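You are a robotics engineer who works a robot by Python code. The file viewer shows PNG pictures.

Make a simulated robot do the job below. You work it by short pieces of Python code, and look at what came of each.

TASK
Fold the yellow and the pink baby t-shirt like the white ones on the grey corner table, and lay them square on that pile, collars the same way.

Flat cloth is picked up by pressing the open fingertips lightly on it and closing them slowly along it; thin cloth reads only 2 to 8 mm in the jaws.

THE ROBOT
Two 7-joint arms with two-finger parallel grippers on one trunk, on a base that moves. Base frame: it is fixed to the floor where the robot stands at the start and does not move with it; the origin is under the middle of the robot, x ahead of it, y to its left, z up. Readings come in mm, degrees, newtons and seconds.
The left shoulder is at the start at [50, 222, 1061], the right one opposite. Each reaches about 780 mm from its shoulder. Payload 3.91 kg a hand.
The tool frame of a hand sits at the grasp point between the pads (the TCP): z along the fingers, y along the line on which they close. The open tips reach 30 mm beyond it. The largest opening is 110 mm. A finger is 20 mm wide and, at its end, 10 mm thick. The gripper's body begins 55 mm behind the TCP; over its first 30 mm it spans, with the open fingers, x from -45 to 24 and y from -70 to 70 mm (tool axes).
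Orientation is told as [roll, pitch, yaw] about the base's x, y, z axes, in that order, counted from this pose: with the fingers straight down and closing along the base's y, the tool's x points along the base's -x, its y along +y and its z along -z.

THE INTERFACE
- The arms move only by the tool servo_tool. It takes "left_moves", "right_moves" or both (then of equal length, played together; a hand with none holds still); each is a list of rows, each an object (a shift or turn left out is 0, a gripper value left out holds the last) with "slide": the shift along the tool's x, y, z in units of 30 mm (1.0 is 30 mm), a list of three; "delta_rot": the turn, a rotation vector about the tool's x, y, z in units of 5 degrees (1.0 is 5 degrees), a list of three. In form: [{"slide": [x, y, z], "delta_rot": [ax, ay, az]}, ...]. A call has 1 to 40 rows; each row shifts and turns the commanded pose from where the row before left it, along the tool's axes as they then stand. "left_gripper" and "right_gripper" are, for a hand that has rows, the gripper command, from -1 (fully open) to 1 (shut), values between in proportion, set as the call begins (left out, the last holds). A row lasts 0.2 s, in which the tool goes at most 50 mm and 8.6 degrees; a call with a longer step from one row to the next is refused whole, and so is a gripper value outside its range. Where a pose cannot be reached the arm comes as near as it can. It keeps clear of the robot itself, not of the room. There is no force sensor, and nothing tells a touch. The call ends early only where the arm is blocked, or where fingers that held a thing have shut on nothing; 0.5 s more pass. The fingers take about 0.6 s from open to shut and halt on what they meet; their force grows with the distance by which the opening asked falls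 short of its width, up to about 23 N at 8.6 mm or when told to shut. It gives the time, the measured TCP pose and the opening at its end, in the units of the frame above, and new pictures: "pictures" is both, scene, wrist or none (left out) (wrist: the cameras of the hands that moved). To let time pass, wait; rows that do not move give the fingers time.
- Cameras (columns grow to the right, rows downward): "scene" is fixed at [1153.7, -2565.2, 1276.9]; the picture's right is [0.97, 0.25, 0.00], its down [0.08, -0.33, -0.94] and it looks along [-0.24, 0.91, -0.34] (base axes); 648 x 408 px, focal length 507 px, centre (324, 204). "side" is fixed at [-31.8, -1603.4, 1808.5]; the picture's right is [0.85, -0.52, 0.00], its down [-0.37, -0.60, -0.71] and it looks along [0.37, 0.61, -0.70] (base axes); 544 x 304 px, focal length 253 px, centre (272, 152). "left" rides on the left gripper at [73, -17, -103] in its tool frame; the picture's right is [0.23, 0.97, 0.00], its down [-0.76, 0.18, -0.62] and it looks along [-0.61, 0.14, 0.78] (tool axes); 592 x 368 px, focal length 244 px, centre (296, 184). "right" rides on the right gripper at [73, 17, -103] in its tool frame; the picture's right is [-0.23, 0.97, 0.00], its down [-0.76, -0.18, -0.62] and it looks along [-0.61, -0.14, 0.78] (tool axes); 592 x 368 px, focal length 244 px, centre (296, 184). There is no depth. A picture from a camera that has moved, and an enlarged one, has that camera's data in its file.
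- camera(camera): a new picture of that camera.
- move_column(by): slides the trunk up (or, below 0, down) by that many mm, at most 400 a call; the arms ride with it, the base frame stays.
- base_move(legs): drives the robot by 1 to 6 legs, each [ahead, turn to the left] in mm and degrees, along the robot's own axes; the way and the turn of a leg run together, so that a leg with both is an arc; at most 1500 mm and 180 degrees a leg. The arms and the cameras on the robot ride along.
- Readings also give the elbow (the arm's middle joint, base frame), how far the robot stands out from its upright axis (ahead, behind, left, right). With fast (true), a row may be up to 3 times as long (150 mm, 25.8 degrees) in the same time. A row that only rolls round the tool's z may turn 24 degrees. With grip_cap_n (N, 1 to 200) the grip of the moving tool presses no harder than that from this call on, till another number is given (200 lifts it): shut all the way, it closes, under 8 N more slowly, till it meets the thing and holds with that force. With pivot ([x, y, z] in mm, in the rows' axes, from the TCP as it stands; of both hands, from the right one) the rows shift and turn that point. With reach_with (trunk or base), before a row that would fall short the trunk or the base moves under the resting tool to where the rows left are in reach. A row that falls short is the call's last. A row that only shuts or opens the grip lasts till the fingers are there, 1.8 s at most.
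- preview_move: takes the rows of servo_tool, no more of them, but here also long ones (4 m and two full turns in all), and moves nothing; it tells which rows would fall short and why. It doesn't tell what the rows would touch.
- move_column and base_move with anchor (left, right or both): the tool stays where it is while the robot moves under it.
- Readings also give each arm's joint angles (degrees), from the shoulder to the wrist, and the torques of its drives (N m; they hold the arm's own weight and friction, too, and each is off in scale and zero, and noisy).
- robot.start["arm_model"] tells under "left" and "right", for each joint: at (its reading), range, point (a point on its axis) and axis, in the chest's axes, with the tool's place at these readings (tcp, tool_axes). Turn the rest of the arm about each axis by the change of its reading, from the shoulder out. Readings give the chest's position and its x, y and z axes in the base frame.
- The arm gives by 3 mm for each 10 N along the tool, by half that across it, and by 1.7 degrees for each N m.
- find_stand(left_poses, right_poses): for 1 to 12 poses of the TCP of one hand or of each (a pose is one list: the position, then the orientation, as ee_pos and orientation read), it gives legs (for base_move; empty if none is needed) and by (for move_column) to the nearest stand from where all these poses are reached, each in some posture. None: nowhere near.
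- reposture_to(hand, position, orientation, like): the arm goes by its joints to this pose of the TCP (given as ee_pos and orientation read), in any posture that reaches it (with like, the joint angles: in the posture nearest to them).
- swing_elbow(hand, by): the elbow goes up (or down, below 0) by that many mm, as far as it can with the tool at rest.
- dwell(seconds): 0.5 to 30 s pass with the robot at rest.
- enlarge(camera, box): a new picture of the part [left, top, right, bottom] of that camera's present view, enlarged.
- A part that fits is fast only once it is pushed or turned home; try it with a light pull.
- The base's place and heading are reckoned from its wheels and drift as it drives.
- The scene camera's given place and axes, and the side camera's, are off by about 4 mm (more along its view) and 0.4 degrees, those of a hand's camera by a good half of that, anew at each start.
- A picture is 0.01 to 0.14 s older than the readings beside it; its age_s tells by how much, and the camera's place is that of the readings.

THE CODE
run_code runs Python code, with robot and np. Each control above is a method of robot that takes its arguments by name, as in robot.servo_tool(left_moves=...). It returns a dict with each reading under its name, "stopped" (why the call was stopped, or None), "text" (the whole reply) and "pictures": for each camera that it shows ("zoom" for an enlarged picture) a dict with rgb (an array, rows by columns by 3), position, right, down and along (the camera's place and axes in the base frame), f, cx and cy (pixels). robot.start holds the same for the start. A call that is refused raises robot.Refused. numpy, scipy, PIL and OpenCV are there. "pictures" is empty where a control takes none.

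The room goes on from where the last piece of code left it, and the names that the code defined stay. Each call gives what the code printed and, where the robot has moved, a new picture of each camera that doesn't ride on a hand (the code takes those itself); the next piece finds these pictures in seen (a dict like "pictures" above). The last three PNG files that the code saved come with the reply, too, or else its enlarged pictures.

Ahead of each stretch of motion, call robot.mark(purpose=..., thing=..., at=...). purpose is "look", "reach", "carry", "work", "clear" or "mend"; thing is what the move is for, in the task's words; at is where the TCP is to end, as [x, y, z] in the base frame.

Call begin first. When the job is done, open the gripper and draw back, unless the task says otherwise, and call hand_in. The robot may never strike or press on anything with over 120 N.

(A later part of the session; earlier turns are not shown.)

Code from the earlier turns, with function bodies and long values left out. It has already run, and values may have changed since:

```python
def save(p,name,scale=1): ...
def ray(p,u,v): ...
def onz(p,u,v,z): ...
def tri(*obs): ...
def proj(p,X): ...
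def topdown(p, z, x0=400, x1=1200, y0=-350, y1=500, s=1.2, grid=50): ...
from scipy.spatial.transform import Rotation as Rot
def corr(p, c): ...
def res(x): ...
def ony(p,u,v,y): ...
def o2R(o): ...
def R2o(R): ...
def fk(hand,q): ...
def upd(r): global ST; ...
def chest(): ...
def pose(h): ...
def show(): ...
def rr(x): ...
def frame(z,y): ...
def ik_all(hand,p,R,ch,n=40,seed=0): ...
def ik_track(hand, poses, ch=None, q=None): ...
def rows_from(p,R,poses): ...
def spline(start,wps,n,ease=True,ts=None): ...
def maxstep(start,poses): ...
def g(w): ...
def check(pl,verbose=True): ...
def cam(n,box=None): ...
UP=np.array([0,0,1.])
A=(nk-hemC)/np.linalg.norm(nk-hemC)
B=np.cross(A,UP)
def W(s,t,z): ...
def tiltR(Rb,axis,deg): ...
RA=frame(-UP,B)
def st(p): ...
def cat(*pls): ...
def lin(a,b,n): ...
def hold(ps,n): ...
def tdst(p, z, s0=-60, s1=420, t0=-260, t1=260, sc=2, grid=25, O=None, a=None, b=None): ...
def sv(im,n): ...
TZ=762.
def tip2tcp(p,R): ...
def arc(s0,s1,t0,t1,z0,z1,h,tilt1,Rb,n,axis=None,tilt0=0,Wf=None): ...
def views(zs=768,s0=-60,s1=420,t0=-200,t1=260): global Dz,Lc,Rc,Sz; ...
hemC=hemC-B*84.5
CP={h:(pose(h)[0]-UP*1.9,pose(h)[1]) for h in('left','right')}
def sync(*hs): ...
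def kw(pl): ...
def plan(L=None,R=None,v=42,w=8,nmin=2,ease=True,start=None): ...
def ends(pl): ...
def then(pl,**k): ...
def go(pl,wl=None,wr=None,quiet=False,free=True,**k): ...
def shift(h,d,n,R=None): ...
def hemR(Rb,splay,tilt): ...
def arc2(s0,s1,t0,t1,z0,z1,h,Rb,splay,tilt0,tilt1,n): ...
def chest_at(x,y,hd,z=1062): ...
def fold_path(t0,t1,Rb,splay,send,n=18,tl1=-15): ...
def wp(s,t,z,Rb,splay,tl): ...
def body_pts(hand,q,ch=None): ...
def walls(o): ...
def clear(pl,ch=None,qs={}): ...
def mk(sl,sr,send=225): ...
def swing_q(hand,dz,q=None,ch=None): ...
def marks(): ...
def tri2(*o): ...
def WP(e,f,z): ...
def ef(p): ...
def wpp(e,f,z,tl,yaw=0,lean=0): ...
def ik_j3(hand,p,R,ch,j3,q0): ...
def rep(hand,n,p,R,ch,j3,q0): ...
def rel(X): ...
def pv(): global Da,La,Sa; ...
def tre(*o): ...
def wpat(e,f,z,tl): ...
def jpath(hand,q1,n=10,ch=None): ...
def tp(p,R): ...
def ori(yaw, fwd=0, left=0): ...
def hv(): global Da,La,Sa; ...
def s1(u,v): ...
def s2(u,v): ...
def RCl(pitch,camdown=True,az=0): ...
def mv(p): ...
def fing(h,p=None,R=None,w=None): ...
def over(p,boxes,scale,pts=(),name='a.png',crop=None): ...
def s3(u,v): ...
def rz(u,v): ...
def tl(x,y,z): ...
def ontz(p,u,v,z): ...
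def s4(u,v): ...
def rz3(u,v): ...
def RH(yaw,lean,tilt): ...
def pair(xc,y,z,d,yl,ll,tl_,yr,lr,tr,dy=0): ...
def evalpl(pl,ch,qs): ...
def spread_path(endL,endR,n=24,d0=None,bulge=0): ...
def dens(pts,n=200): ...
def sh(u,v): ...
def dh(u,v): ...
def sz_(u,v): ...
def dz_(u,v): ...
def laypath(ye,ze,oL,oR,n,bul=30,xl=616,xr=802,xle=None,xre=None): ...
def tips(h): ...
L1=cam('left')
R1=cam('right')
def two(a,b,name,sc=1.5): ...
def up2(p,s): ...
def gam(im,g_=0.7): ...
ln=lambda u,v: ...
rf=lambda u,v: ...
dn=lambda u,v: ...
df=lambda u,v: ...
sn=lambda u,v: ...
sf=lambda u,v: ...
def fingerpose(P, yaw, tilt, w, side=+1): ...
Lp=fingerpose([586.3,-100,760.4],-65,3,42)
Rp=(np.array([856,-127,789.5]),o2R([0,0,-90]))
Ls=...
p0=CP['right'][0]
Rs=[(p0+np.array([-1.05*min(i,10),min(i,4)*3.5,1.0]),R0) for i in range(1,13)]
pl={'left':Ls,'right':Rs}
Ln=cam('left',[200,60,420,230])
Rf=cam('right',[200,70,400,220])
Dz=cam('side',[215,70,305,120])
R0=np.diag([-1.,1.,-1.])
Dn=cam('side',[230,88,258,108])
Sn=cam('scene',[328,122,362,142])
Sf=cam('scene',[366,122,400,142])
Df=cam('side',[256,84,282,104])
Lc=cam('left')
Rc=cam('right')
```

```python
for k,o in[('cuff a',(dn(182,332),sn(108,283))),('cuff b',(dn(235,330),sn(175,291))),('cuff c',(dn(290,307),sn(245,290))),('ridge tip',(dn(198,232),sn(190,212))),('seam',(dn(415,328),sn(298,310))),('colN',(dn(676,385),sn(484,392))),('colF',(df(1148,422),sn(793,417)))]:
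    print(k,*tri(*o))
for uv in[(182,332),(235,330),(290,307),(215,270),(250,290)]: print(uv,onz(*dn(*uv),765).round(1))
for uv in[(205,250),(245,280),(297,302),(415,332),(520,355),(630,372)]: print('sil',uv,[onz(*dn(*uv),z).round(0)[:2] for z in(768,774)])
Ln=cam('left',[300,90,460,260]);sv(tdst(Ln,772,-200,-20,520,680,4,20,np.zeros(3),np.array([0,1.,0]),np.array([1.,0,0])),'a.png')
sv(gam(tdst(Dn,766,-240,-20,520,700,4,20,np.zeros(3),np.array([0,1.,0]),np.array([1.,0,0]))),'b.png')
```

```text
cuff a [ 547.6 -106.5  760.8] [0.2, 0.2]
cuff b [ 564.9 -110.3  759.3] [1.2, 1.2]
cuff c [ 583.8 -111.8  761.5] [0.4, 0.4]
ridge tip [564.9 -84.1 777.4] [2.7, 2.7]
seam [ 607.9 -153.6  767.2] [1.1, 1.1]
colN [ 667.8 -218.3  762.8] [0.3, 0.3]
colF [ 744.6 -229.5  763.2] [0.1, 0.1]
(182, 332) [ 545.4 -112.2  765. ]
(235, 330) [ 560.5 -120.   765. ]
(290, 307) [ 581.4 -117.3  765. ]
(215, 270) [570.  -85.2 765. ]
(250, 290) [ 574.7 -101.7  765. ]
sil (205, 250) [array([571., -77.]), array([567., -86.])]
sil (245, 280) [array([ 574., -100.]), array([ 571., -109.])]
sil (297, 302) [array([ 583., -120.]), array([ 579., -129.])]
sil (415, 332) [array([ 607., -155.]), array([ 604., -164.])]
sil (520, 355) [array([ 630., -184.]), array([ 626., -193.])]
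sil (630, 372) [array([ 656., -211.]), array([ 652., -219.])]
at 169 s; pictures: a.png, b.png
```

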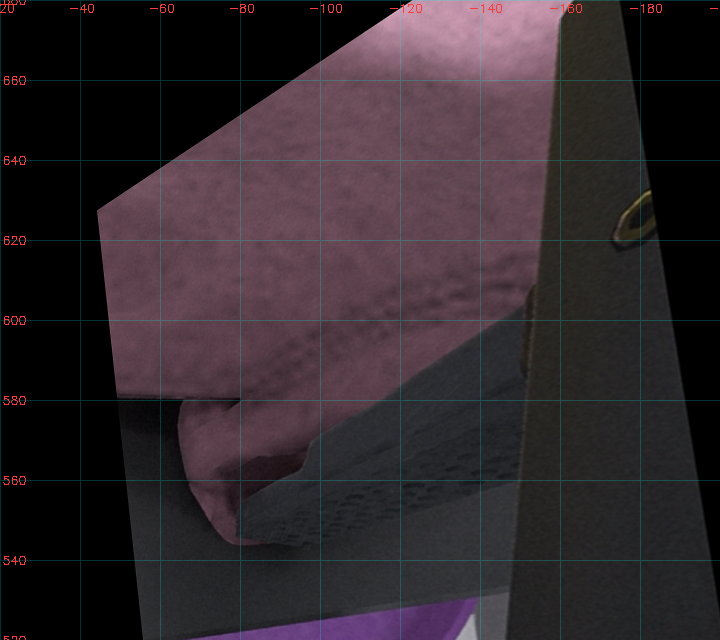

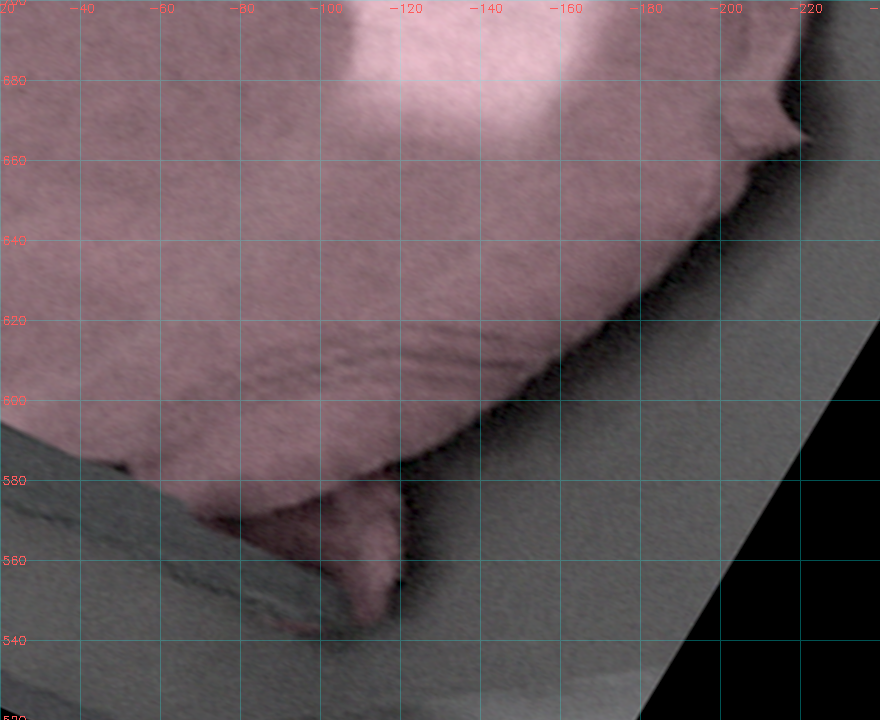

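```python
Dz=cam('side',[228,70,290,108]);Sz=cam('scene',[335,112,405,145])
EX=np.array([1.,0,0]);EY=np.array([0,1.,0]);O0=np.zeros(3)
sv(gam(tdst(Dz,766,-260,160,520,920,2.2,25,O0,EY,EX)),'a.png')
sv(gam(tdst(R1,768,-20,140,740,880,5,10,O0,EY,EX)),'b.png')
sv(gam(tdst(L1,768,-20,160,570,720,5,10,O0,EY,EX)),'c.png')
```

```text
at 169 s; pictures: a.png, b.png, c.png
```

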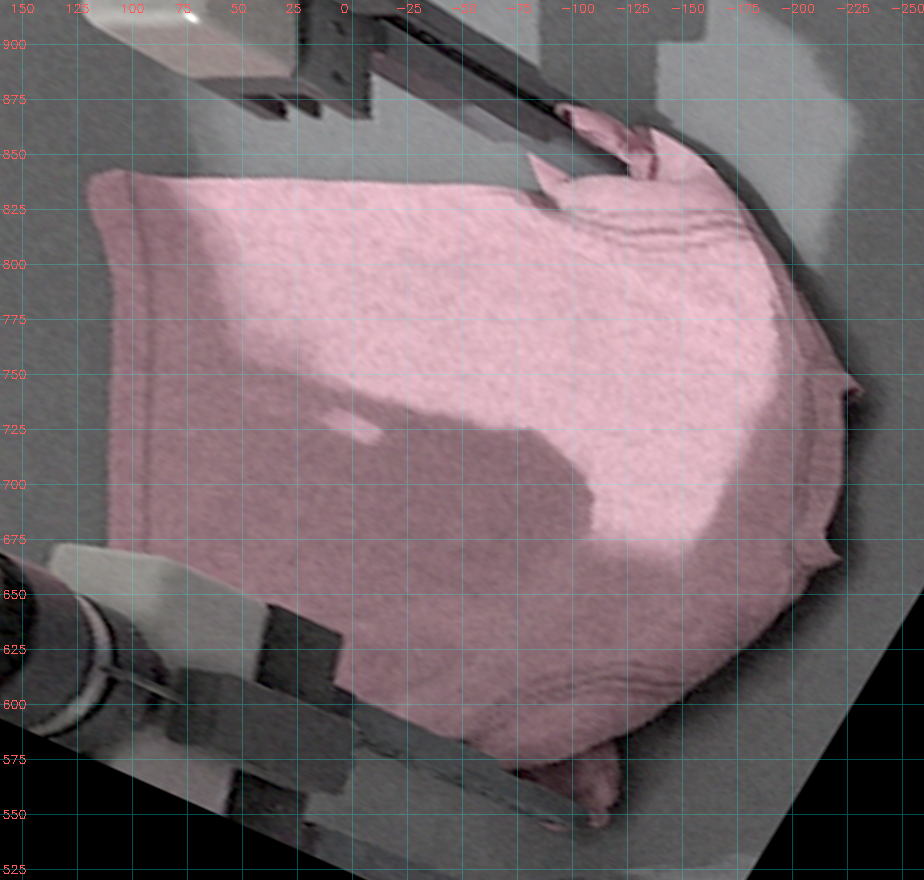

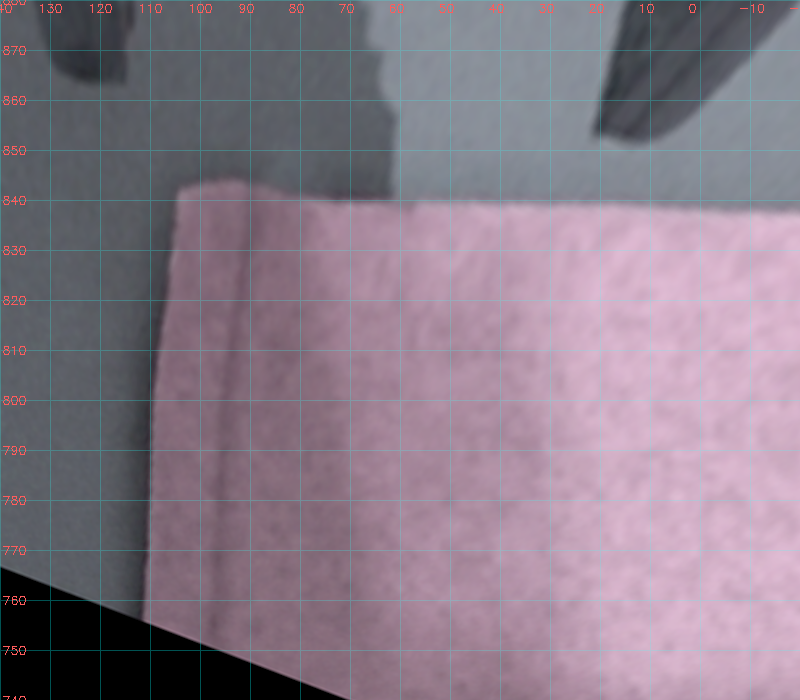

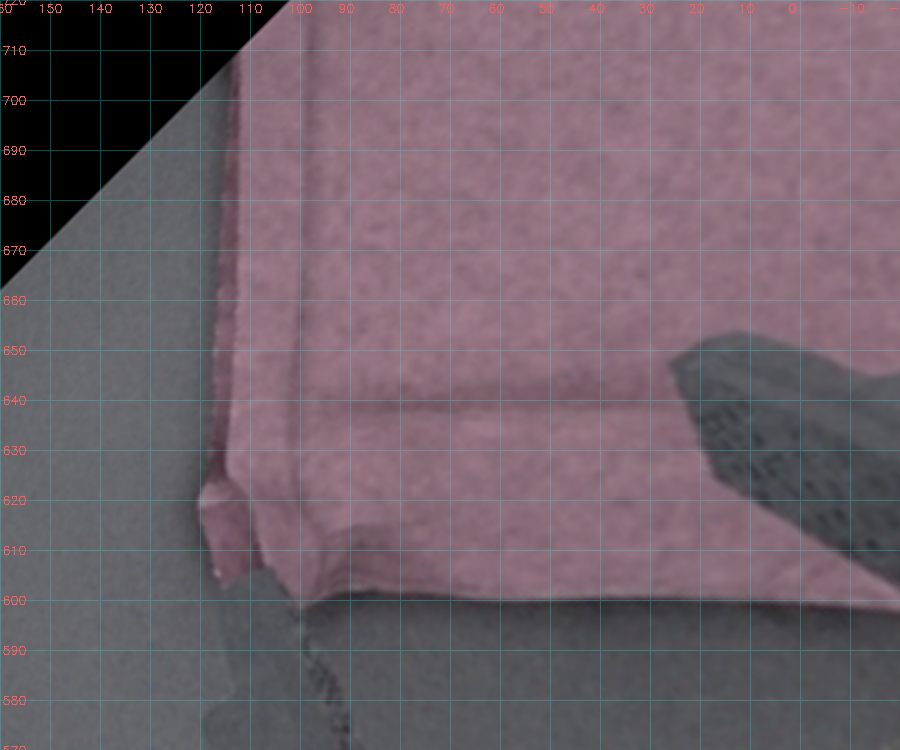

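```python
robot.mark(purpose='reach',thing='far hem corner of the pink t-shirt',at=[826,88,791])
pl=plan(L=[(CP['left'][0]+[2,0,22],CP['left'][1]),(np.array([560,-80,852.]),o2R([0,0,-92]))],R=[(CP['right'][0]+[4,0,8],CP['right'][1])],v=22)
clear(pl)
go(pl,grip_cap_n=15)
Ln=cam('left',[220,60,440,230]);save(Ln,'a.png',2)
Dn=cam('side',[230,88,258,108]);Sn=cam('scene',[328,122,362,142])
sv(gam(up2(Dn,2)),'b.png');sv(gam(up2(Sn,2)),'c.png')
```

```text
arm gap 89.0 at 3 left/far wall [122. 183.] table 74.0
left [560.5 -79.6 852. ] [-0.1, -0.3, -92.4] w 41.6 off [0.5 0.4 0. ] [-0.3  0.1 -0.4] elbow [596.0, 208.0, 1056.0] q [65.0, -2.5, -96.9, 99.5, 64.5, -88.6, 8.2]
right [ 849.7 -113.9  798.9] [-0.2, 0.0, -90.1] w 3.9 off [ 0.2 -0.9  0.4] [ 0.   0.2 -0.1] elbow [632.0, -270.0, 1096.0] q [73.1, 16.8, -99.9, 51.3, -93.8, 68.6, -50.1]
t 170.0 chest [289.4, 0.7, 1183.9]
at 170 s; pictures: scene, side, a.png, b.png, c.png
```

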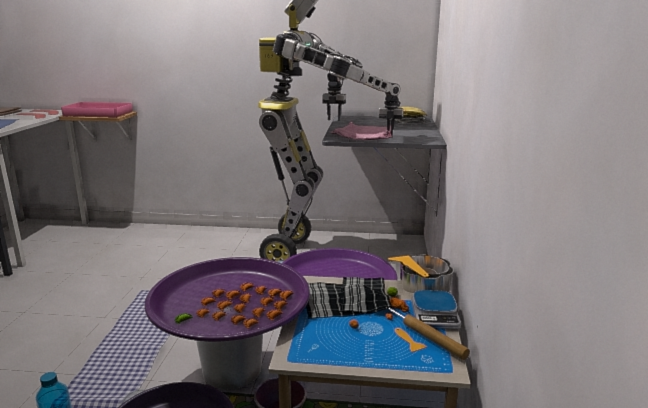

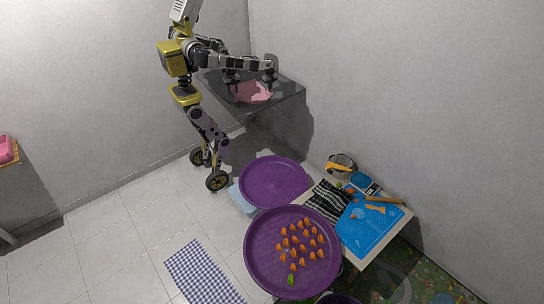

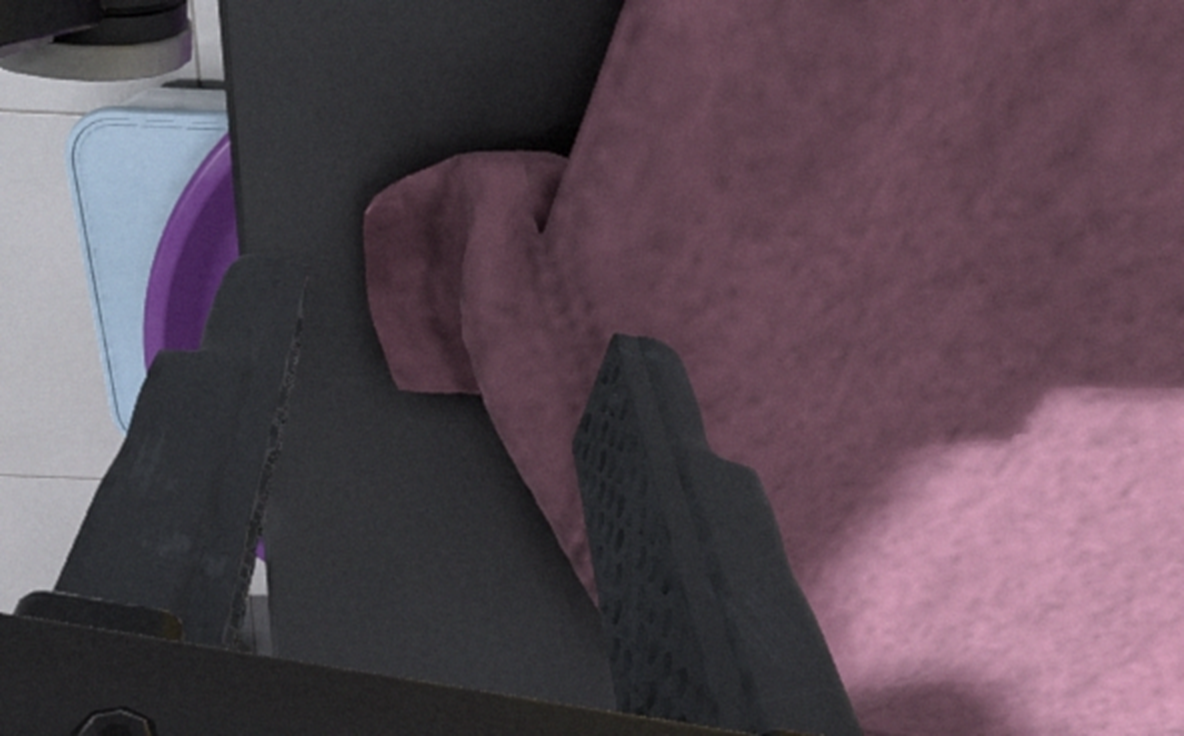

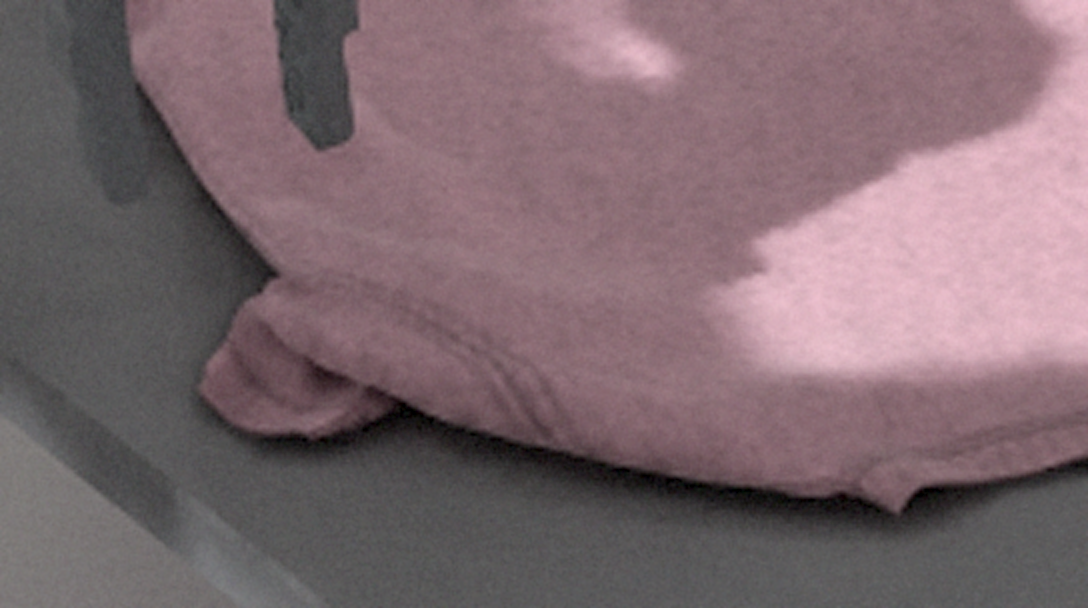

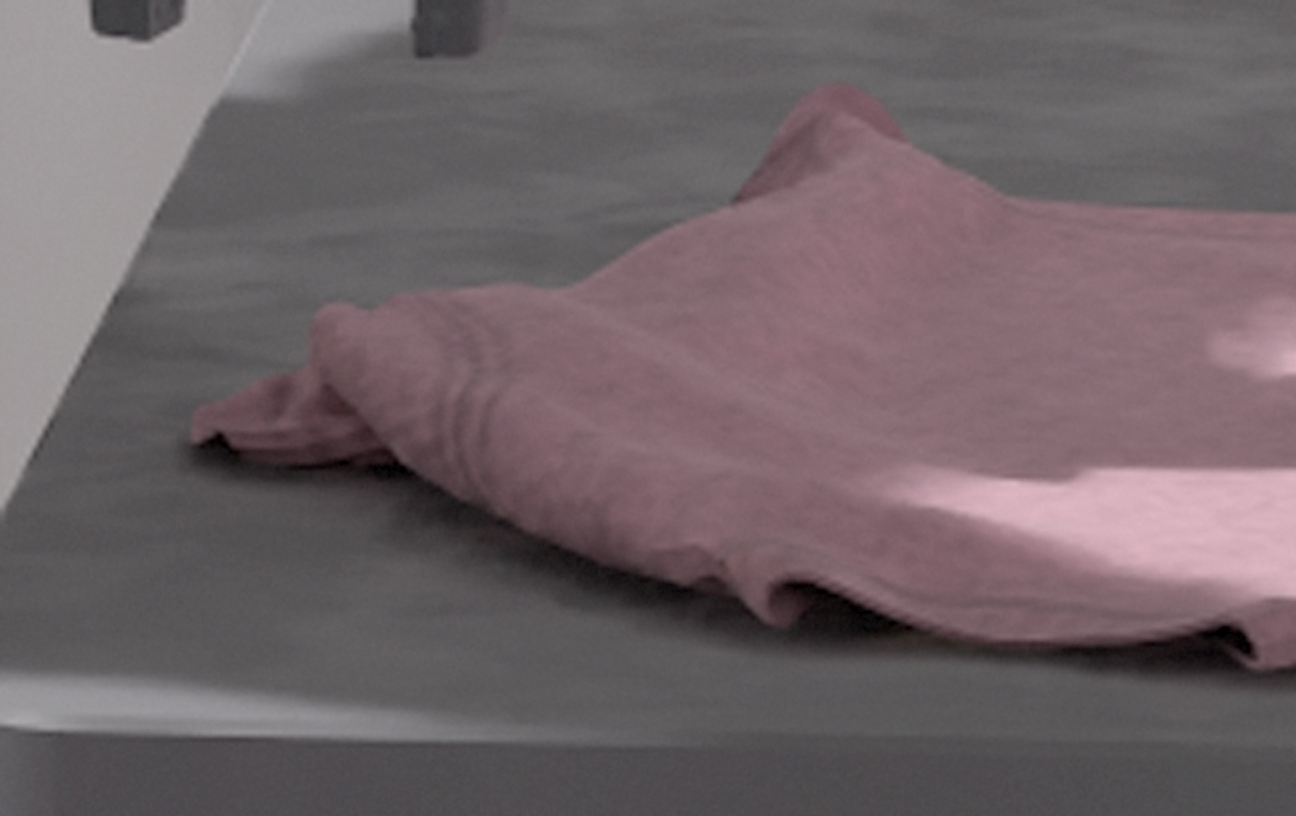

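```python
hemCy,Ay,By=hemC.copy(),A.copy(),B.copy()
def setframe(c,hd):
    global hemC,A,B,RA
    hemC=np.array([c[0],c[1],0.]);A=np.array([np.cos(np.radians(hd)),np.sin(np.radians(hd)),0]);B=np.array([-A[1],A[0],0]);RA=o2R([0,0,hd])
setframe((716,112),-92.5);print(A,B,st(pose('right')[0]))
pl=plan(L=[(np.array([700,20,862.]),RA),(np.array([828,93,826.]),RA)]);check(pl);clear(pl)
go(pl,wl=37)
Lh=cam('left',[200,60,420,230])
Lp=(np.array([828,91,789.7]),RA)
over(Lh,[(b,'lime') for b in fing('left',*Lp)],2,name='a.png')
Rf=cam('right',[160,60,400,230]);save(Rf,'b.png',2)
```

```text
[-0.04361939 -0.99904822  0.        ] [ 0.99904822 -0.04361939  0.        ] [219.9 143.4]
rows 10 every row is in reach
left end q [ 71.   8. -89.  52.  76. -77. -51.] elbow [ 606.  264. 1086.] max elbow y 293.0 min elbow z 1061.0 err 0.0
arm gap 65.0 at 6 left/far wall [ 95. 175.] table 81.0
left [827.   93.6 826.3] [0.0, 0.2, -92.5] w 36.6 off [-1.   0.6  0.3] [ 0.2 -0.   0. ] elbow [605.0, 264.0, 1085.0] q [70.1, 8.3, -88.0, 51.8, 74.8, -77.4, -50.8]
t 172.5 chest [289.4, 0.7, 1185.3]
at 172 s; pictures: scene, side, a.png, b.png
```

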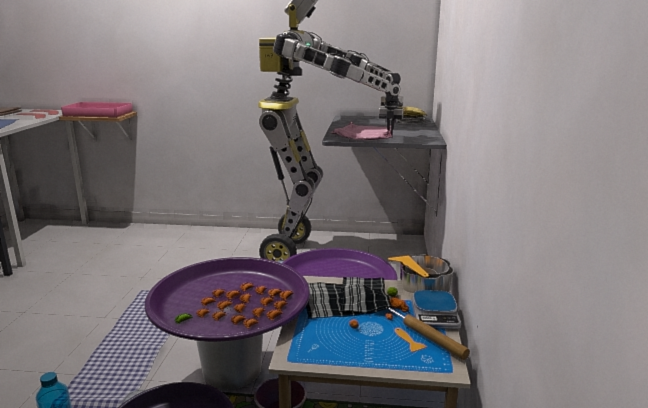

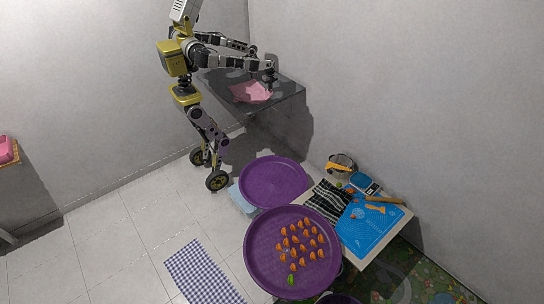

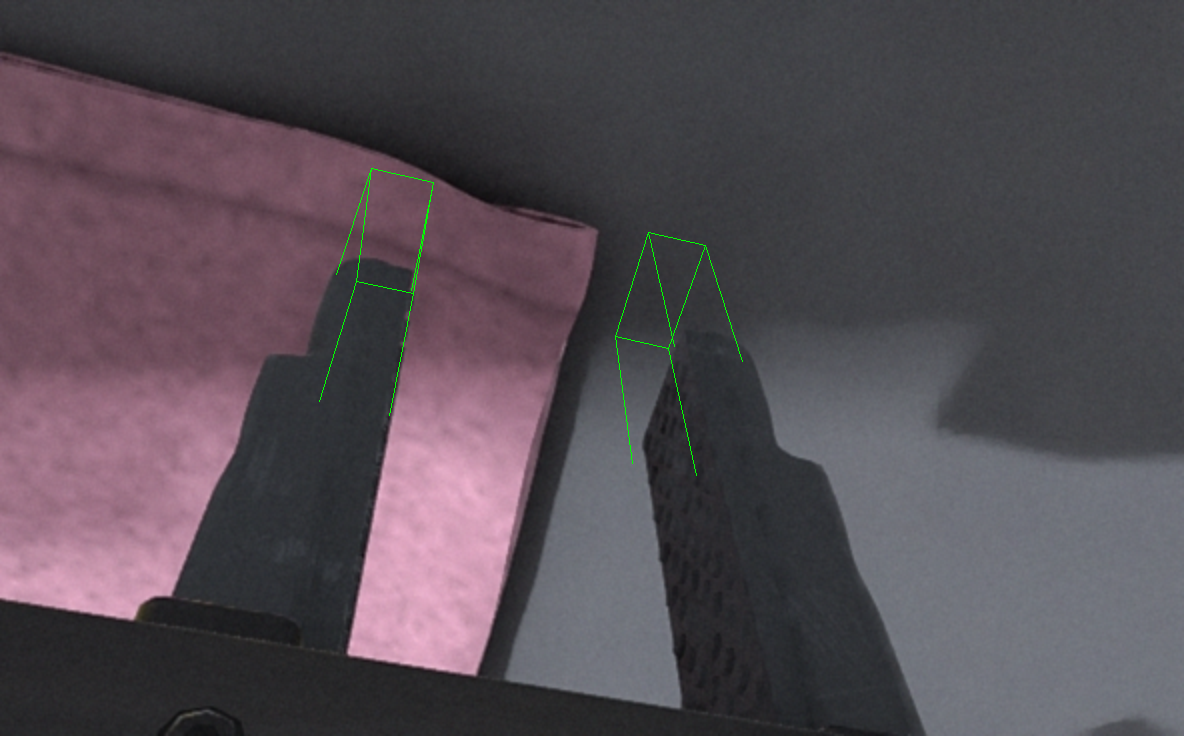

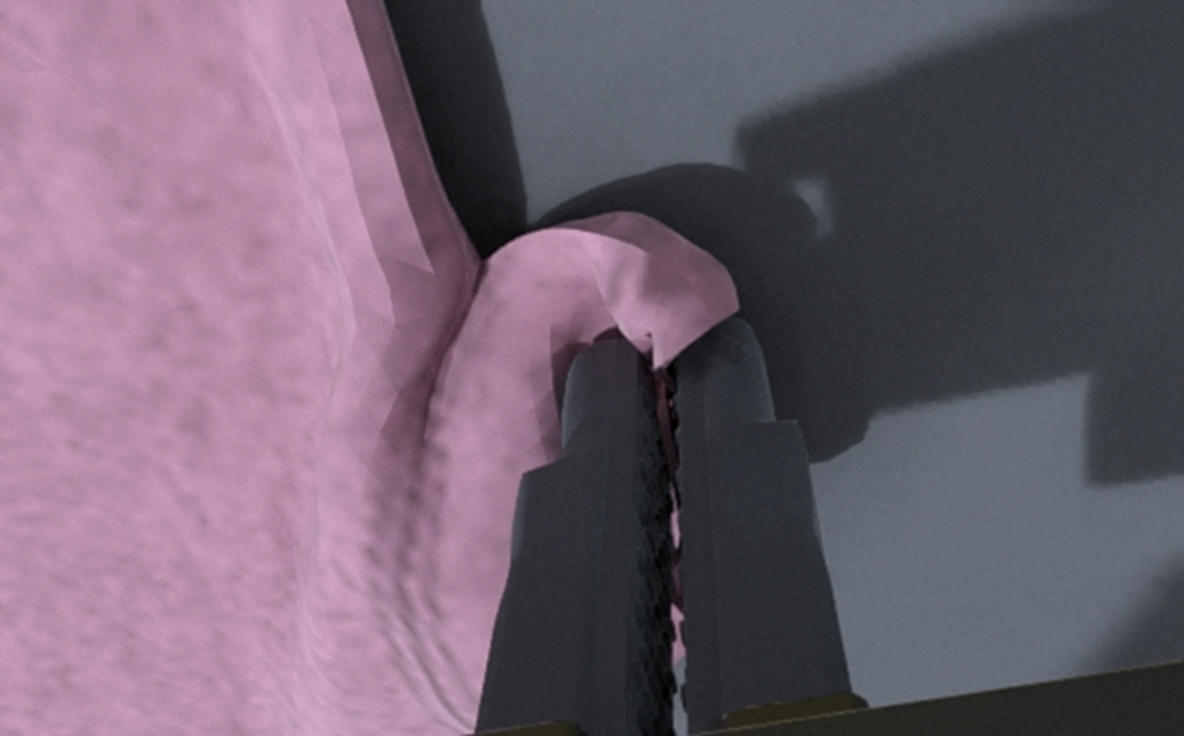

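```python
for z in(764,770,776):print(z,onz(Lh,597/2,230/2,z).round(1),onz(Lh,478/2,675/2,z).round(1),onz(Lh,0,52/2,z).round(1))
Lp=(np.array([827.5,88.5,789.9]),RA)
go({'left':spline(CP['left'],[Lp],3)},free=False)
def closing(h,d,n=12,m=None,step=1.25,dz=0):
    p,R=CP[h];m=m or n-1
    return [(p+np.array(d)*step*min(i,m)+UP*dz,R) for i in range(1,n+1)]
go({'left':closing('left',-B,12,11)},wl=0,grip_cap_n=7,free=False)
Lh=cam('left',[200,60,420,230]);save(Lh,'a.png',2)
Dz=cam('side',[228,66,292,108]);Sz=cam('scene',[330,112,405,145]);save(Dz,'b.png',2);save(Sz,'c.png',2)
```

```text
764 [837.5 100.6 764. ] [834.5  -5.1 764. ] [745.1 110.7 764. ]
770 [836.7 102.9 770. ] [833.8   1.  770. ] [747.6 112.7 770. ]
776 [835.8 105.3 776. ] [833.    7.2 776. ] [750.1 114.7 776. ]
left [828.1  88.7 792.6] [0.1, 0.3, -92.4] w 36.6 off [0.6 0.2 2.7] [ 0.3 -0.1  0.1] elbow [603.0, 244.0, 1073.0] q [68.3, 4.5, -91.3, 44.3, 76.3, -72.7, -53.4]
t 173.4 chest [288.8, 0.7, 1183.9]
left [815.   88.5 792.7] [0.5, -0.1, -92.3] w 3.7 off [ 1.2 -0.6  2.8] [-0.1 -0.5  0.2] elbow [601.0, 262.0, 1071.0] q [67.9, 8.0, -91.6, 51.9, 74.9, -72.6, -49.0]
t 175.8 chest [289.1, 0.7, 1183.8]
at 176 s; pictures: scene, side, a.png, b.png, c.png
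```

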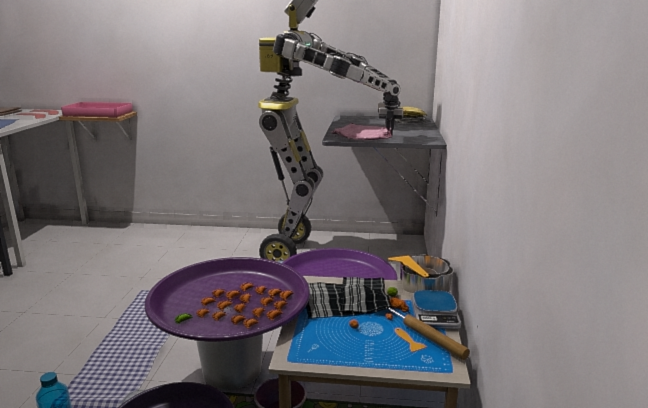

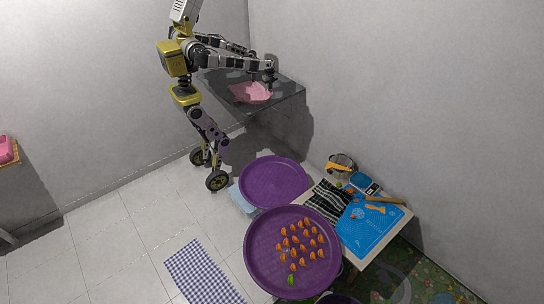

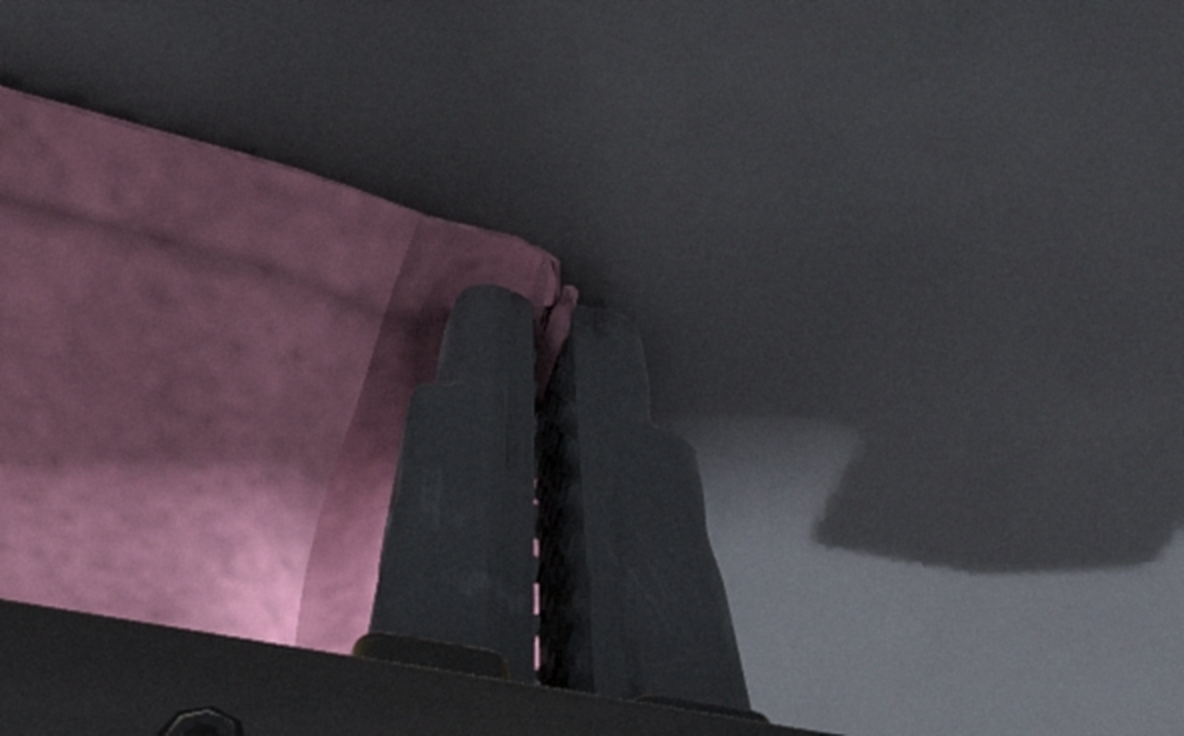

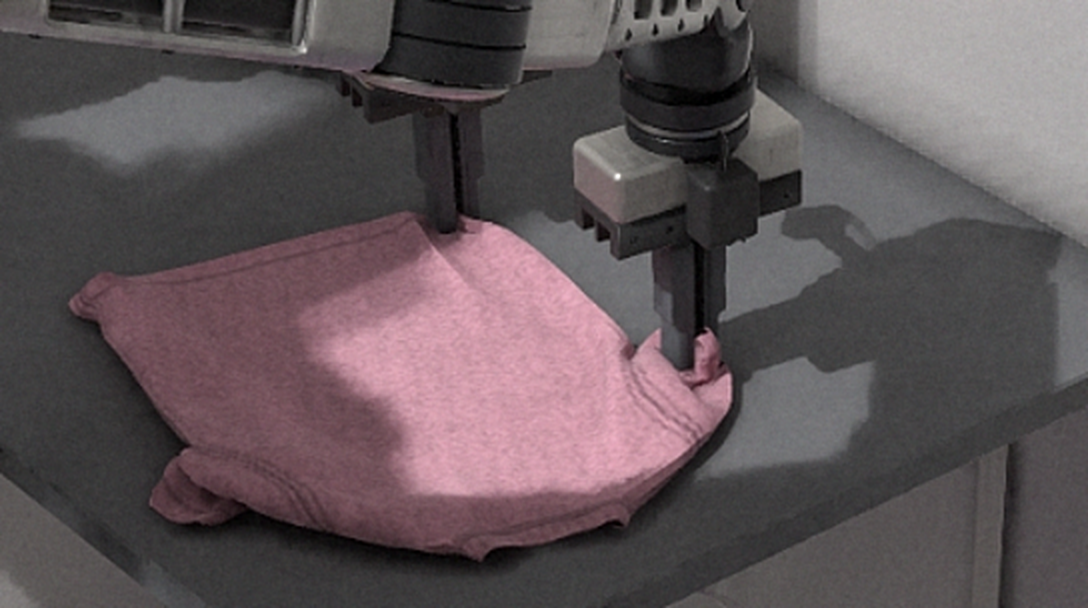

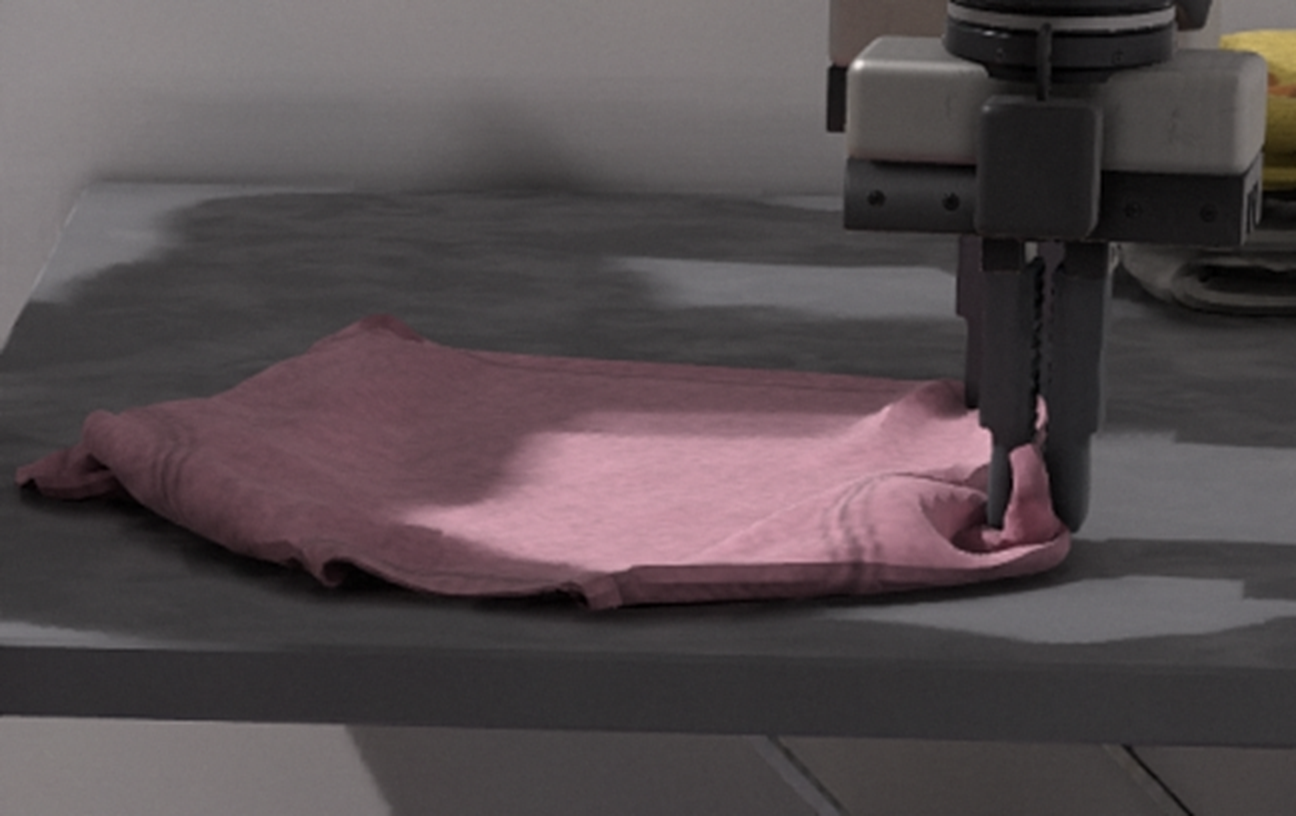

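```python
robot.mark(purpose='work',thing='pink t-shirt: fold the far side in',at=W(222,16,810).round().tolist())
pl=plan(L=[(CP['left'][0]+B*24+UP*13,CP['left'][1])],R=[(CP['right'][0]+B*30+UP*8,RA)],v=9);check(pl);clear(pl)
go(pl,grip_cap_n=14)
Dz=cam('side',[228,66,292,108]);Sz=cam('scene',[330,112,405,145]);save(Sz,'b.png',2)
sv(gam(tdst(Dz,766,-260,160,520,920,2.2,25,O0,EY,EX)),'a.png')
Lc=cam('left');Rc=cam('right');two(Lc,Rc,'c.png')
```

```text
rows 5 every row is in reach
left end q [ 69.   3. -90.  41.  77. -74. -56.] elbow [ 605.  237. 1078.] max elbow y 258.0 min elbow z 1071.0 err 0.0
right end q [ 73.  10. -98.  36. -91.  70. -57.] elbow [ 636. -234. 1095.] max elbow y -234.0 min elbow z 1095.0 err 0.0
arm gap 80.0 at 0 left/far wall [123. 154.] table 74.0
left [837.4  88.4 803.7] [0.0, -0.2, -92.3] w 3.0 off [-0.3  0.3  0.8] [-0.2  0.   0.2] elbow [605.0, 239.0, 1078.0] q [69.2, 3.4, -89.7, 41.7, 76.7, -73.8, -55.5]
right [ 879.2 -114.3  807. ] [0.3, -0.1, -92.3] w 3.9 off [-0.5  0.9  0.1] [-0.1 -0.3  0.2] elbow [636.0, -236.0, 1095.0] q [73.2, 10.3, -98.1, 36.8, -91.6, 70.0, -56.6]
t 177.3 chest [289.4, 0.8, 1183.7]
at 177 s; pictures: scene, side, b.png, a.png, c.png
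```

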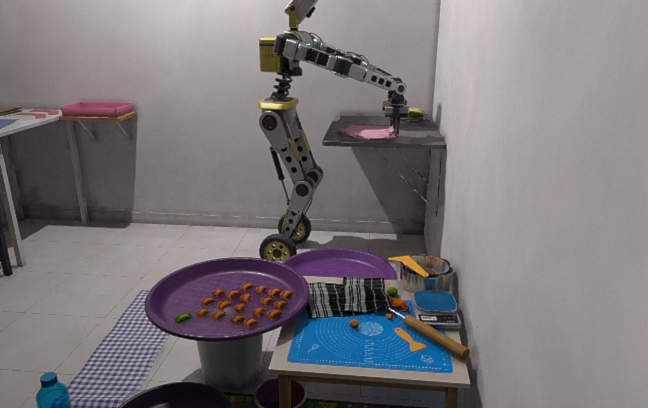

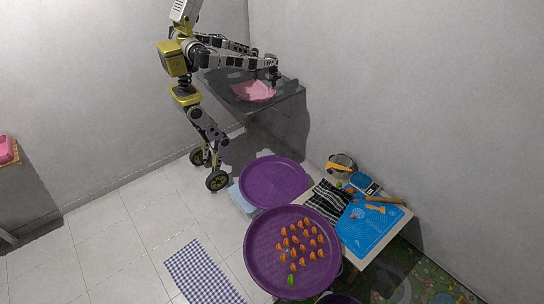

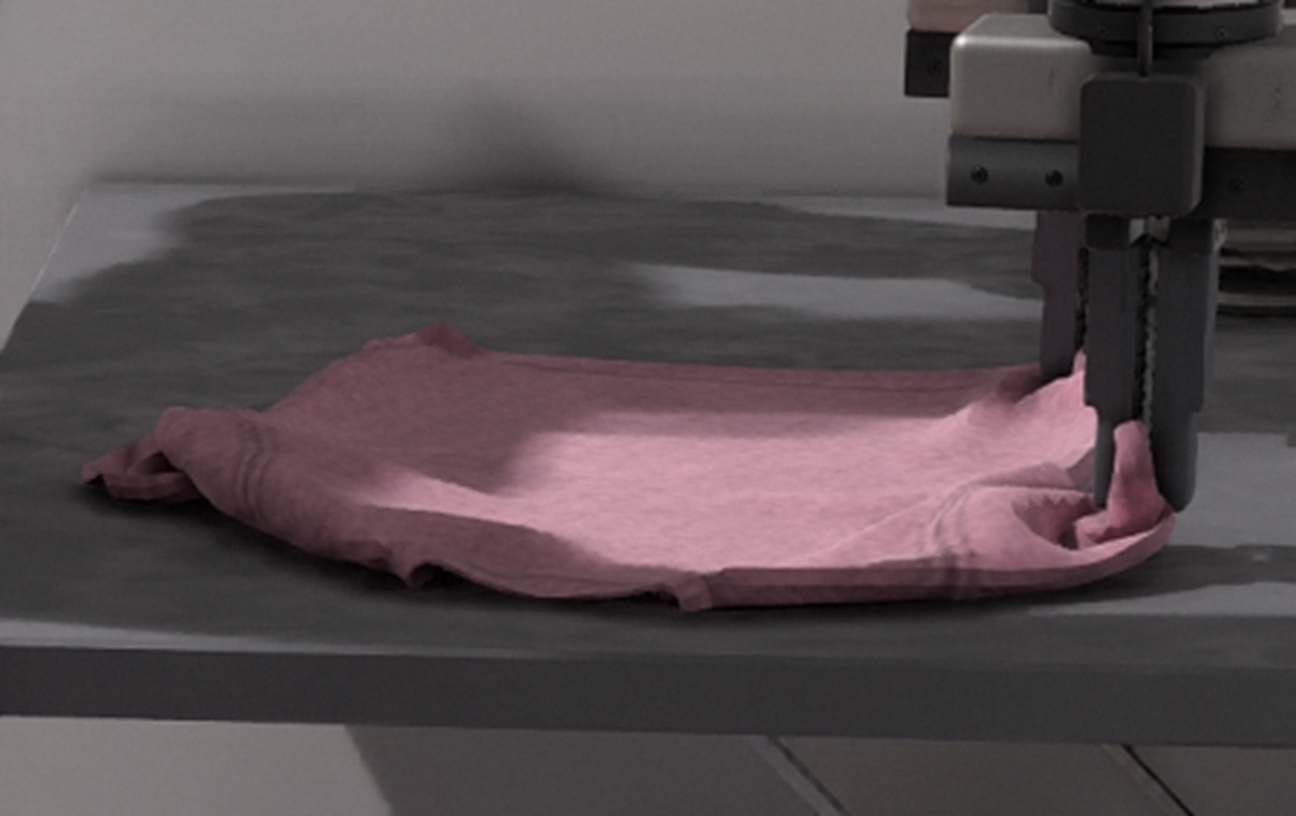

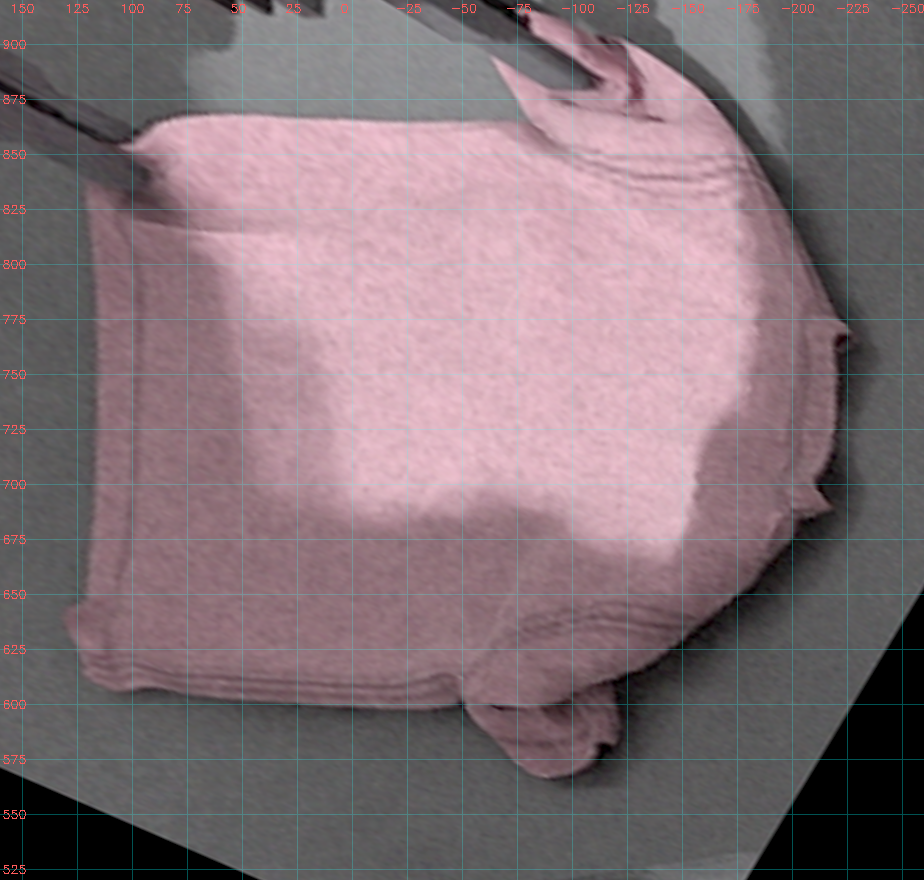

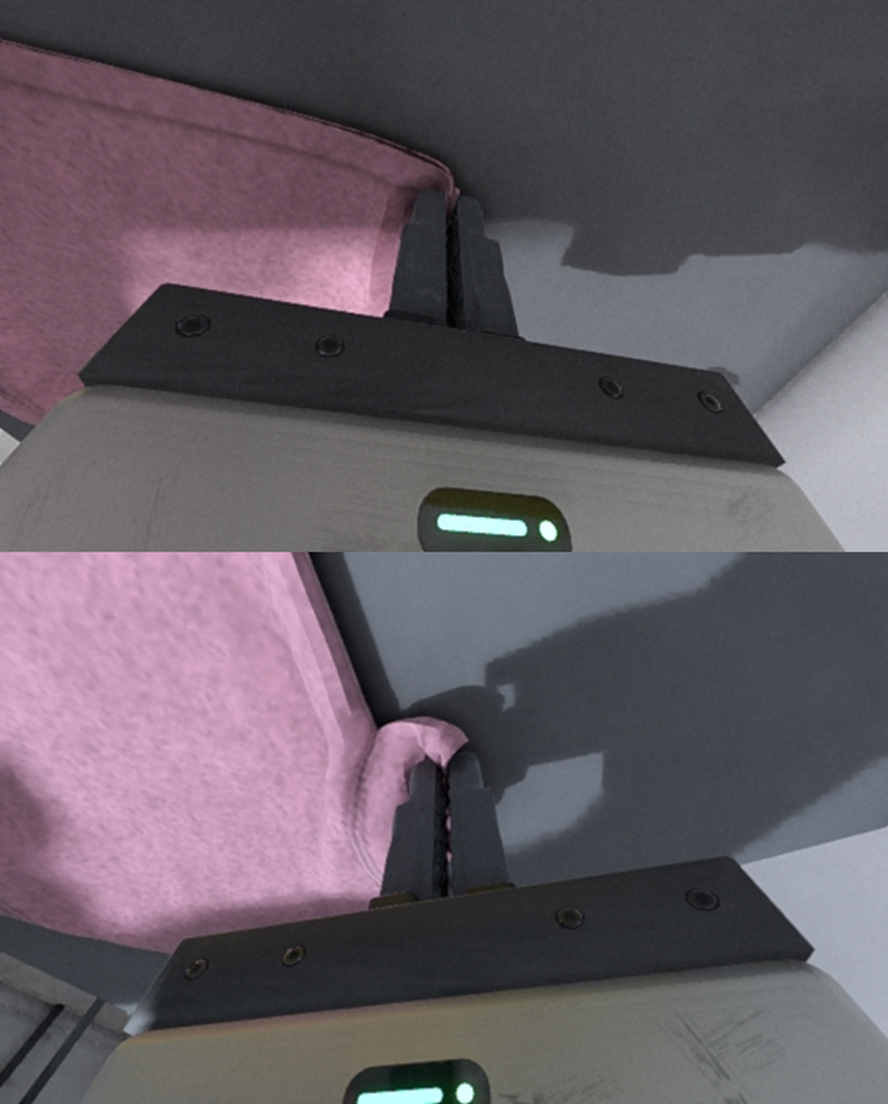

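```python
setframe((733,115),-91)
sL,tL_=st(tips('left'));sR,tR_=st(tips('right'));print(sL,tL_,sR,tR_)
RAf=CP['left'][1]
pl={'left':arc(sL,sL,tL_,48,tips('left')[2],TZ+18,19,28,RAf,14),'right':arc(sR,sR+3,tR_,12,tips('right')[2],TZ+20,55,28,CP['right'][1],14)}
check(pl);clear(pl)
go(pl)
Dz=cam('side',[228,66,292,108]);Sz=cam('scene',[330,112,405,145]);save(Sz,'b.png',2)
sv(gam(tdst(Dz,772,-40,380,-200,180,2.2,25)[:, :]),'a.png')
Lc=cam('left');Rc=cam('right');two(Lc,Rc,'c.png')
```

```text
24.9 104.8 226.8 150.3
rows 14 every row is in reach
left end q [ 65.  25. -99.  94.  36. -66. -11.] elbow [ 572.  345. 1064.] max elbow y 345.0 min elbow z 1064.0 err 0.0
right end q [  71.   37. -110.  110. -148.   68.    9.] elbow [ 593. -371. 1097.] max elbow y -250.0 min elbow z 1097.0 err 0.0
arm gap 71.0 at 13 left/far wall [ 39. 157.] table 55.0
left [766.1  88.9 805.5] [28.0, 0.7, -92.2] w 3.0 off [-0.4 -0.7 -1. ] [ 0.3 -0.   0. ] elbow [575.0, 343.0, 1068.0] q [66.4, 24.1, -100.4, 93.5, 37.0, -65.6, -9.7]
right [ 727.  -114.6  808.7] [27.9, 0.5, -92.4] w 3.9 off [0.2 0.1 0.3] [-0.   0.4 -0.2] elbow [598.0, -367.0, 1106.0] q [73.6, 36.6, -113.0, 110.0, -146.4, 66.6, 10.5]
t 180.5 chest [289.5, 0.8, 1183.8]
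at 181 s; pictures: scene, side, b.png, a.png, c.png
```

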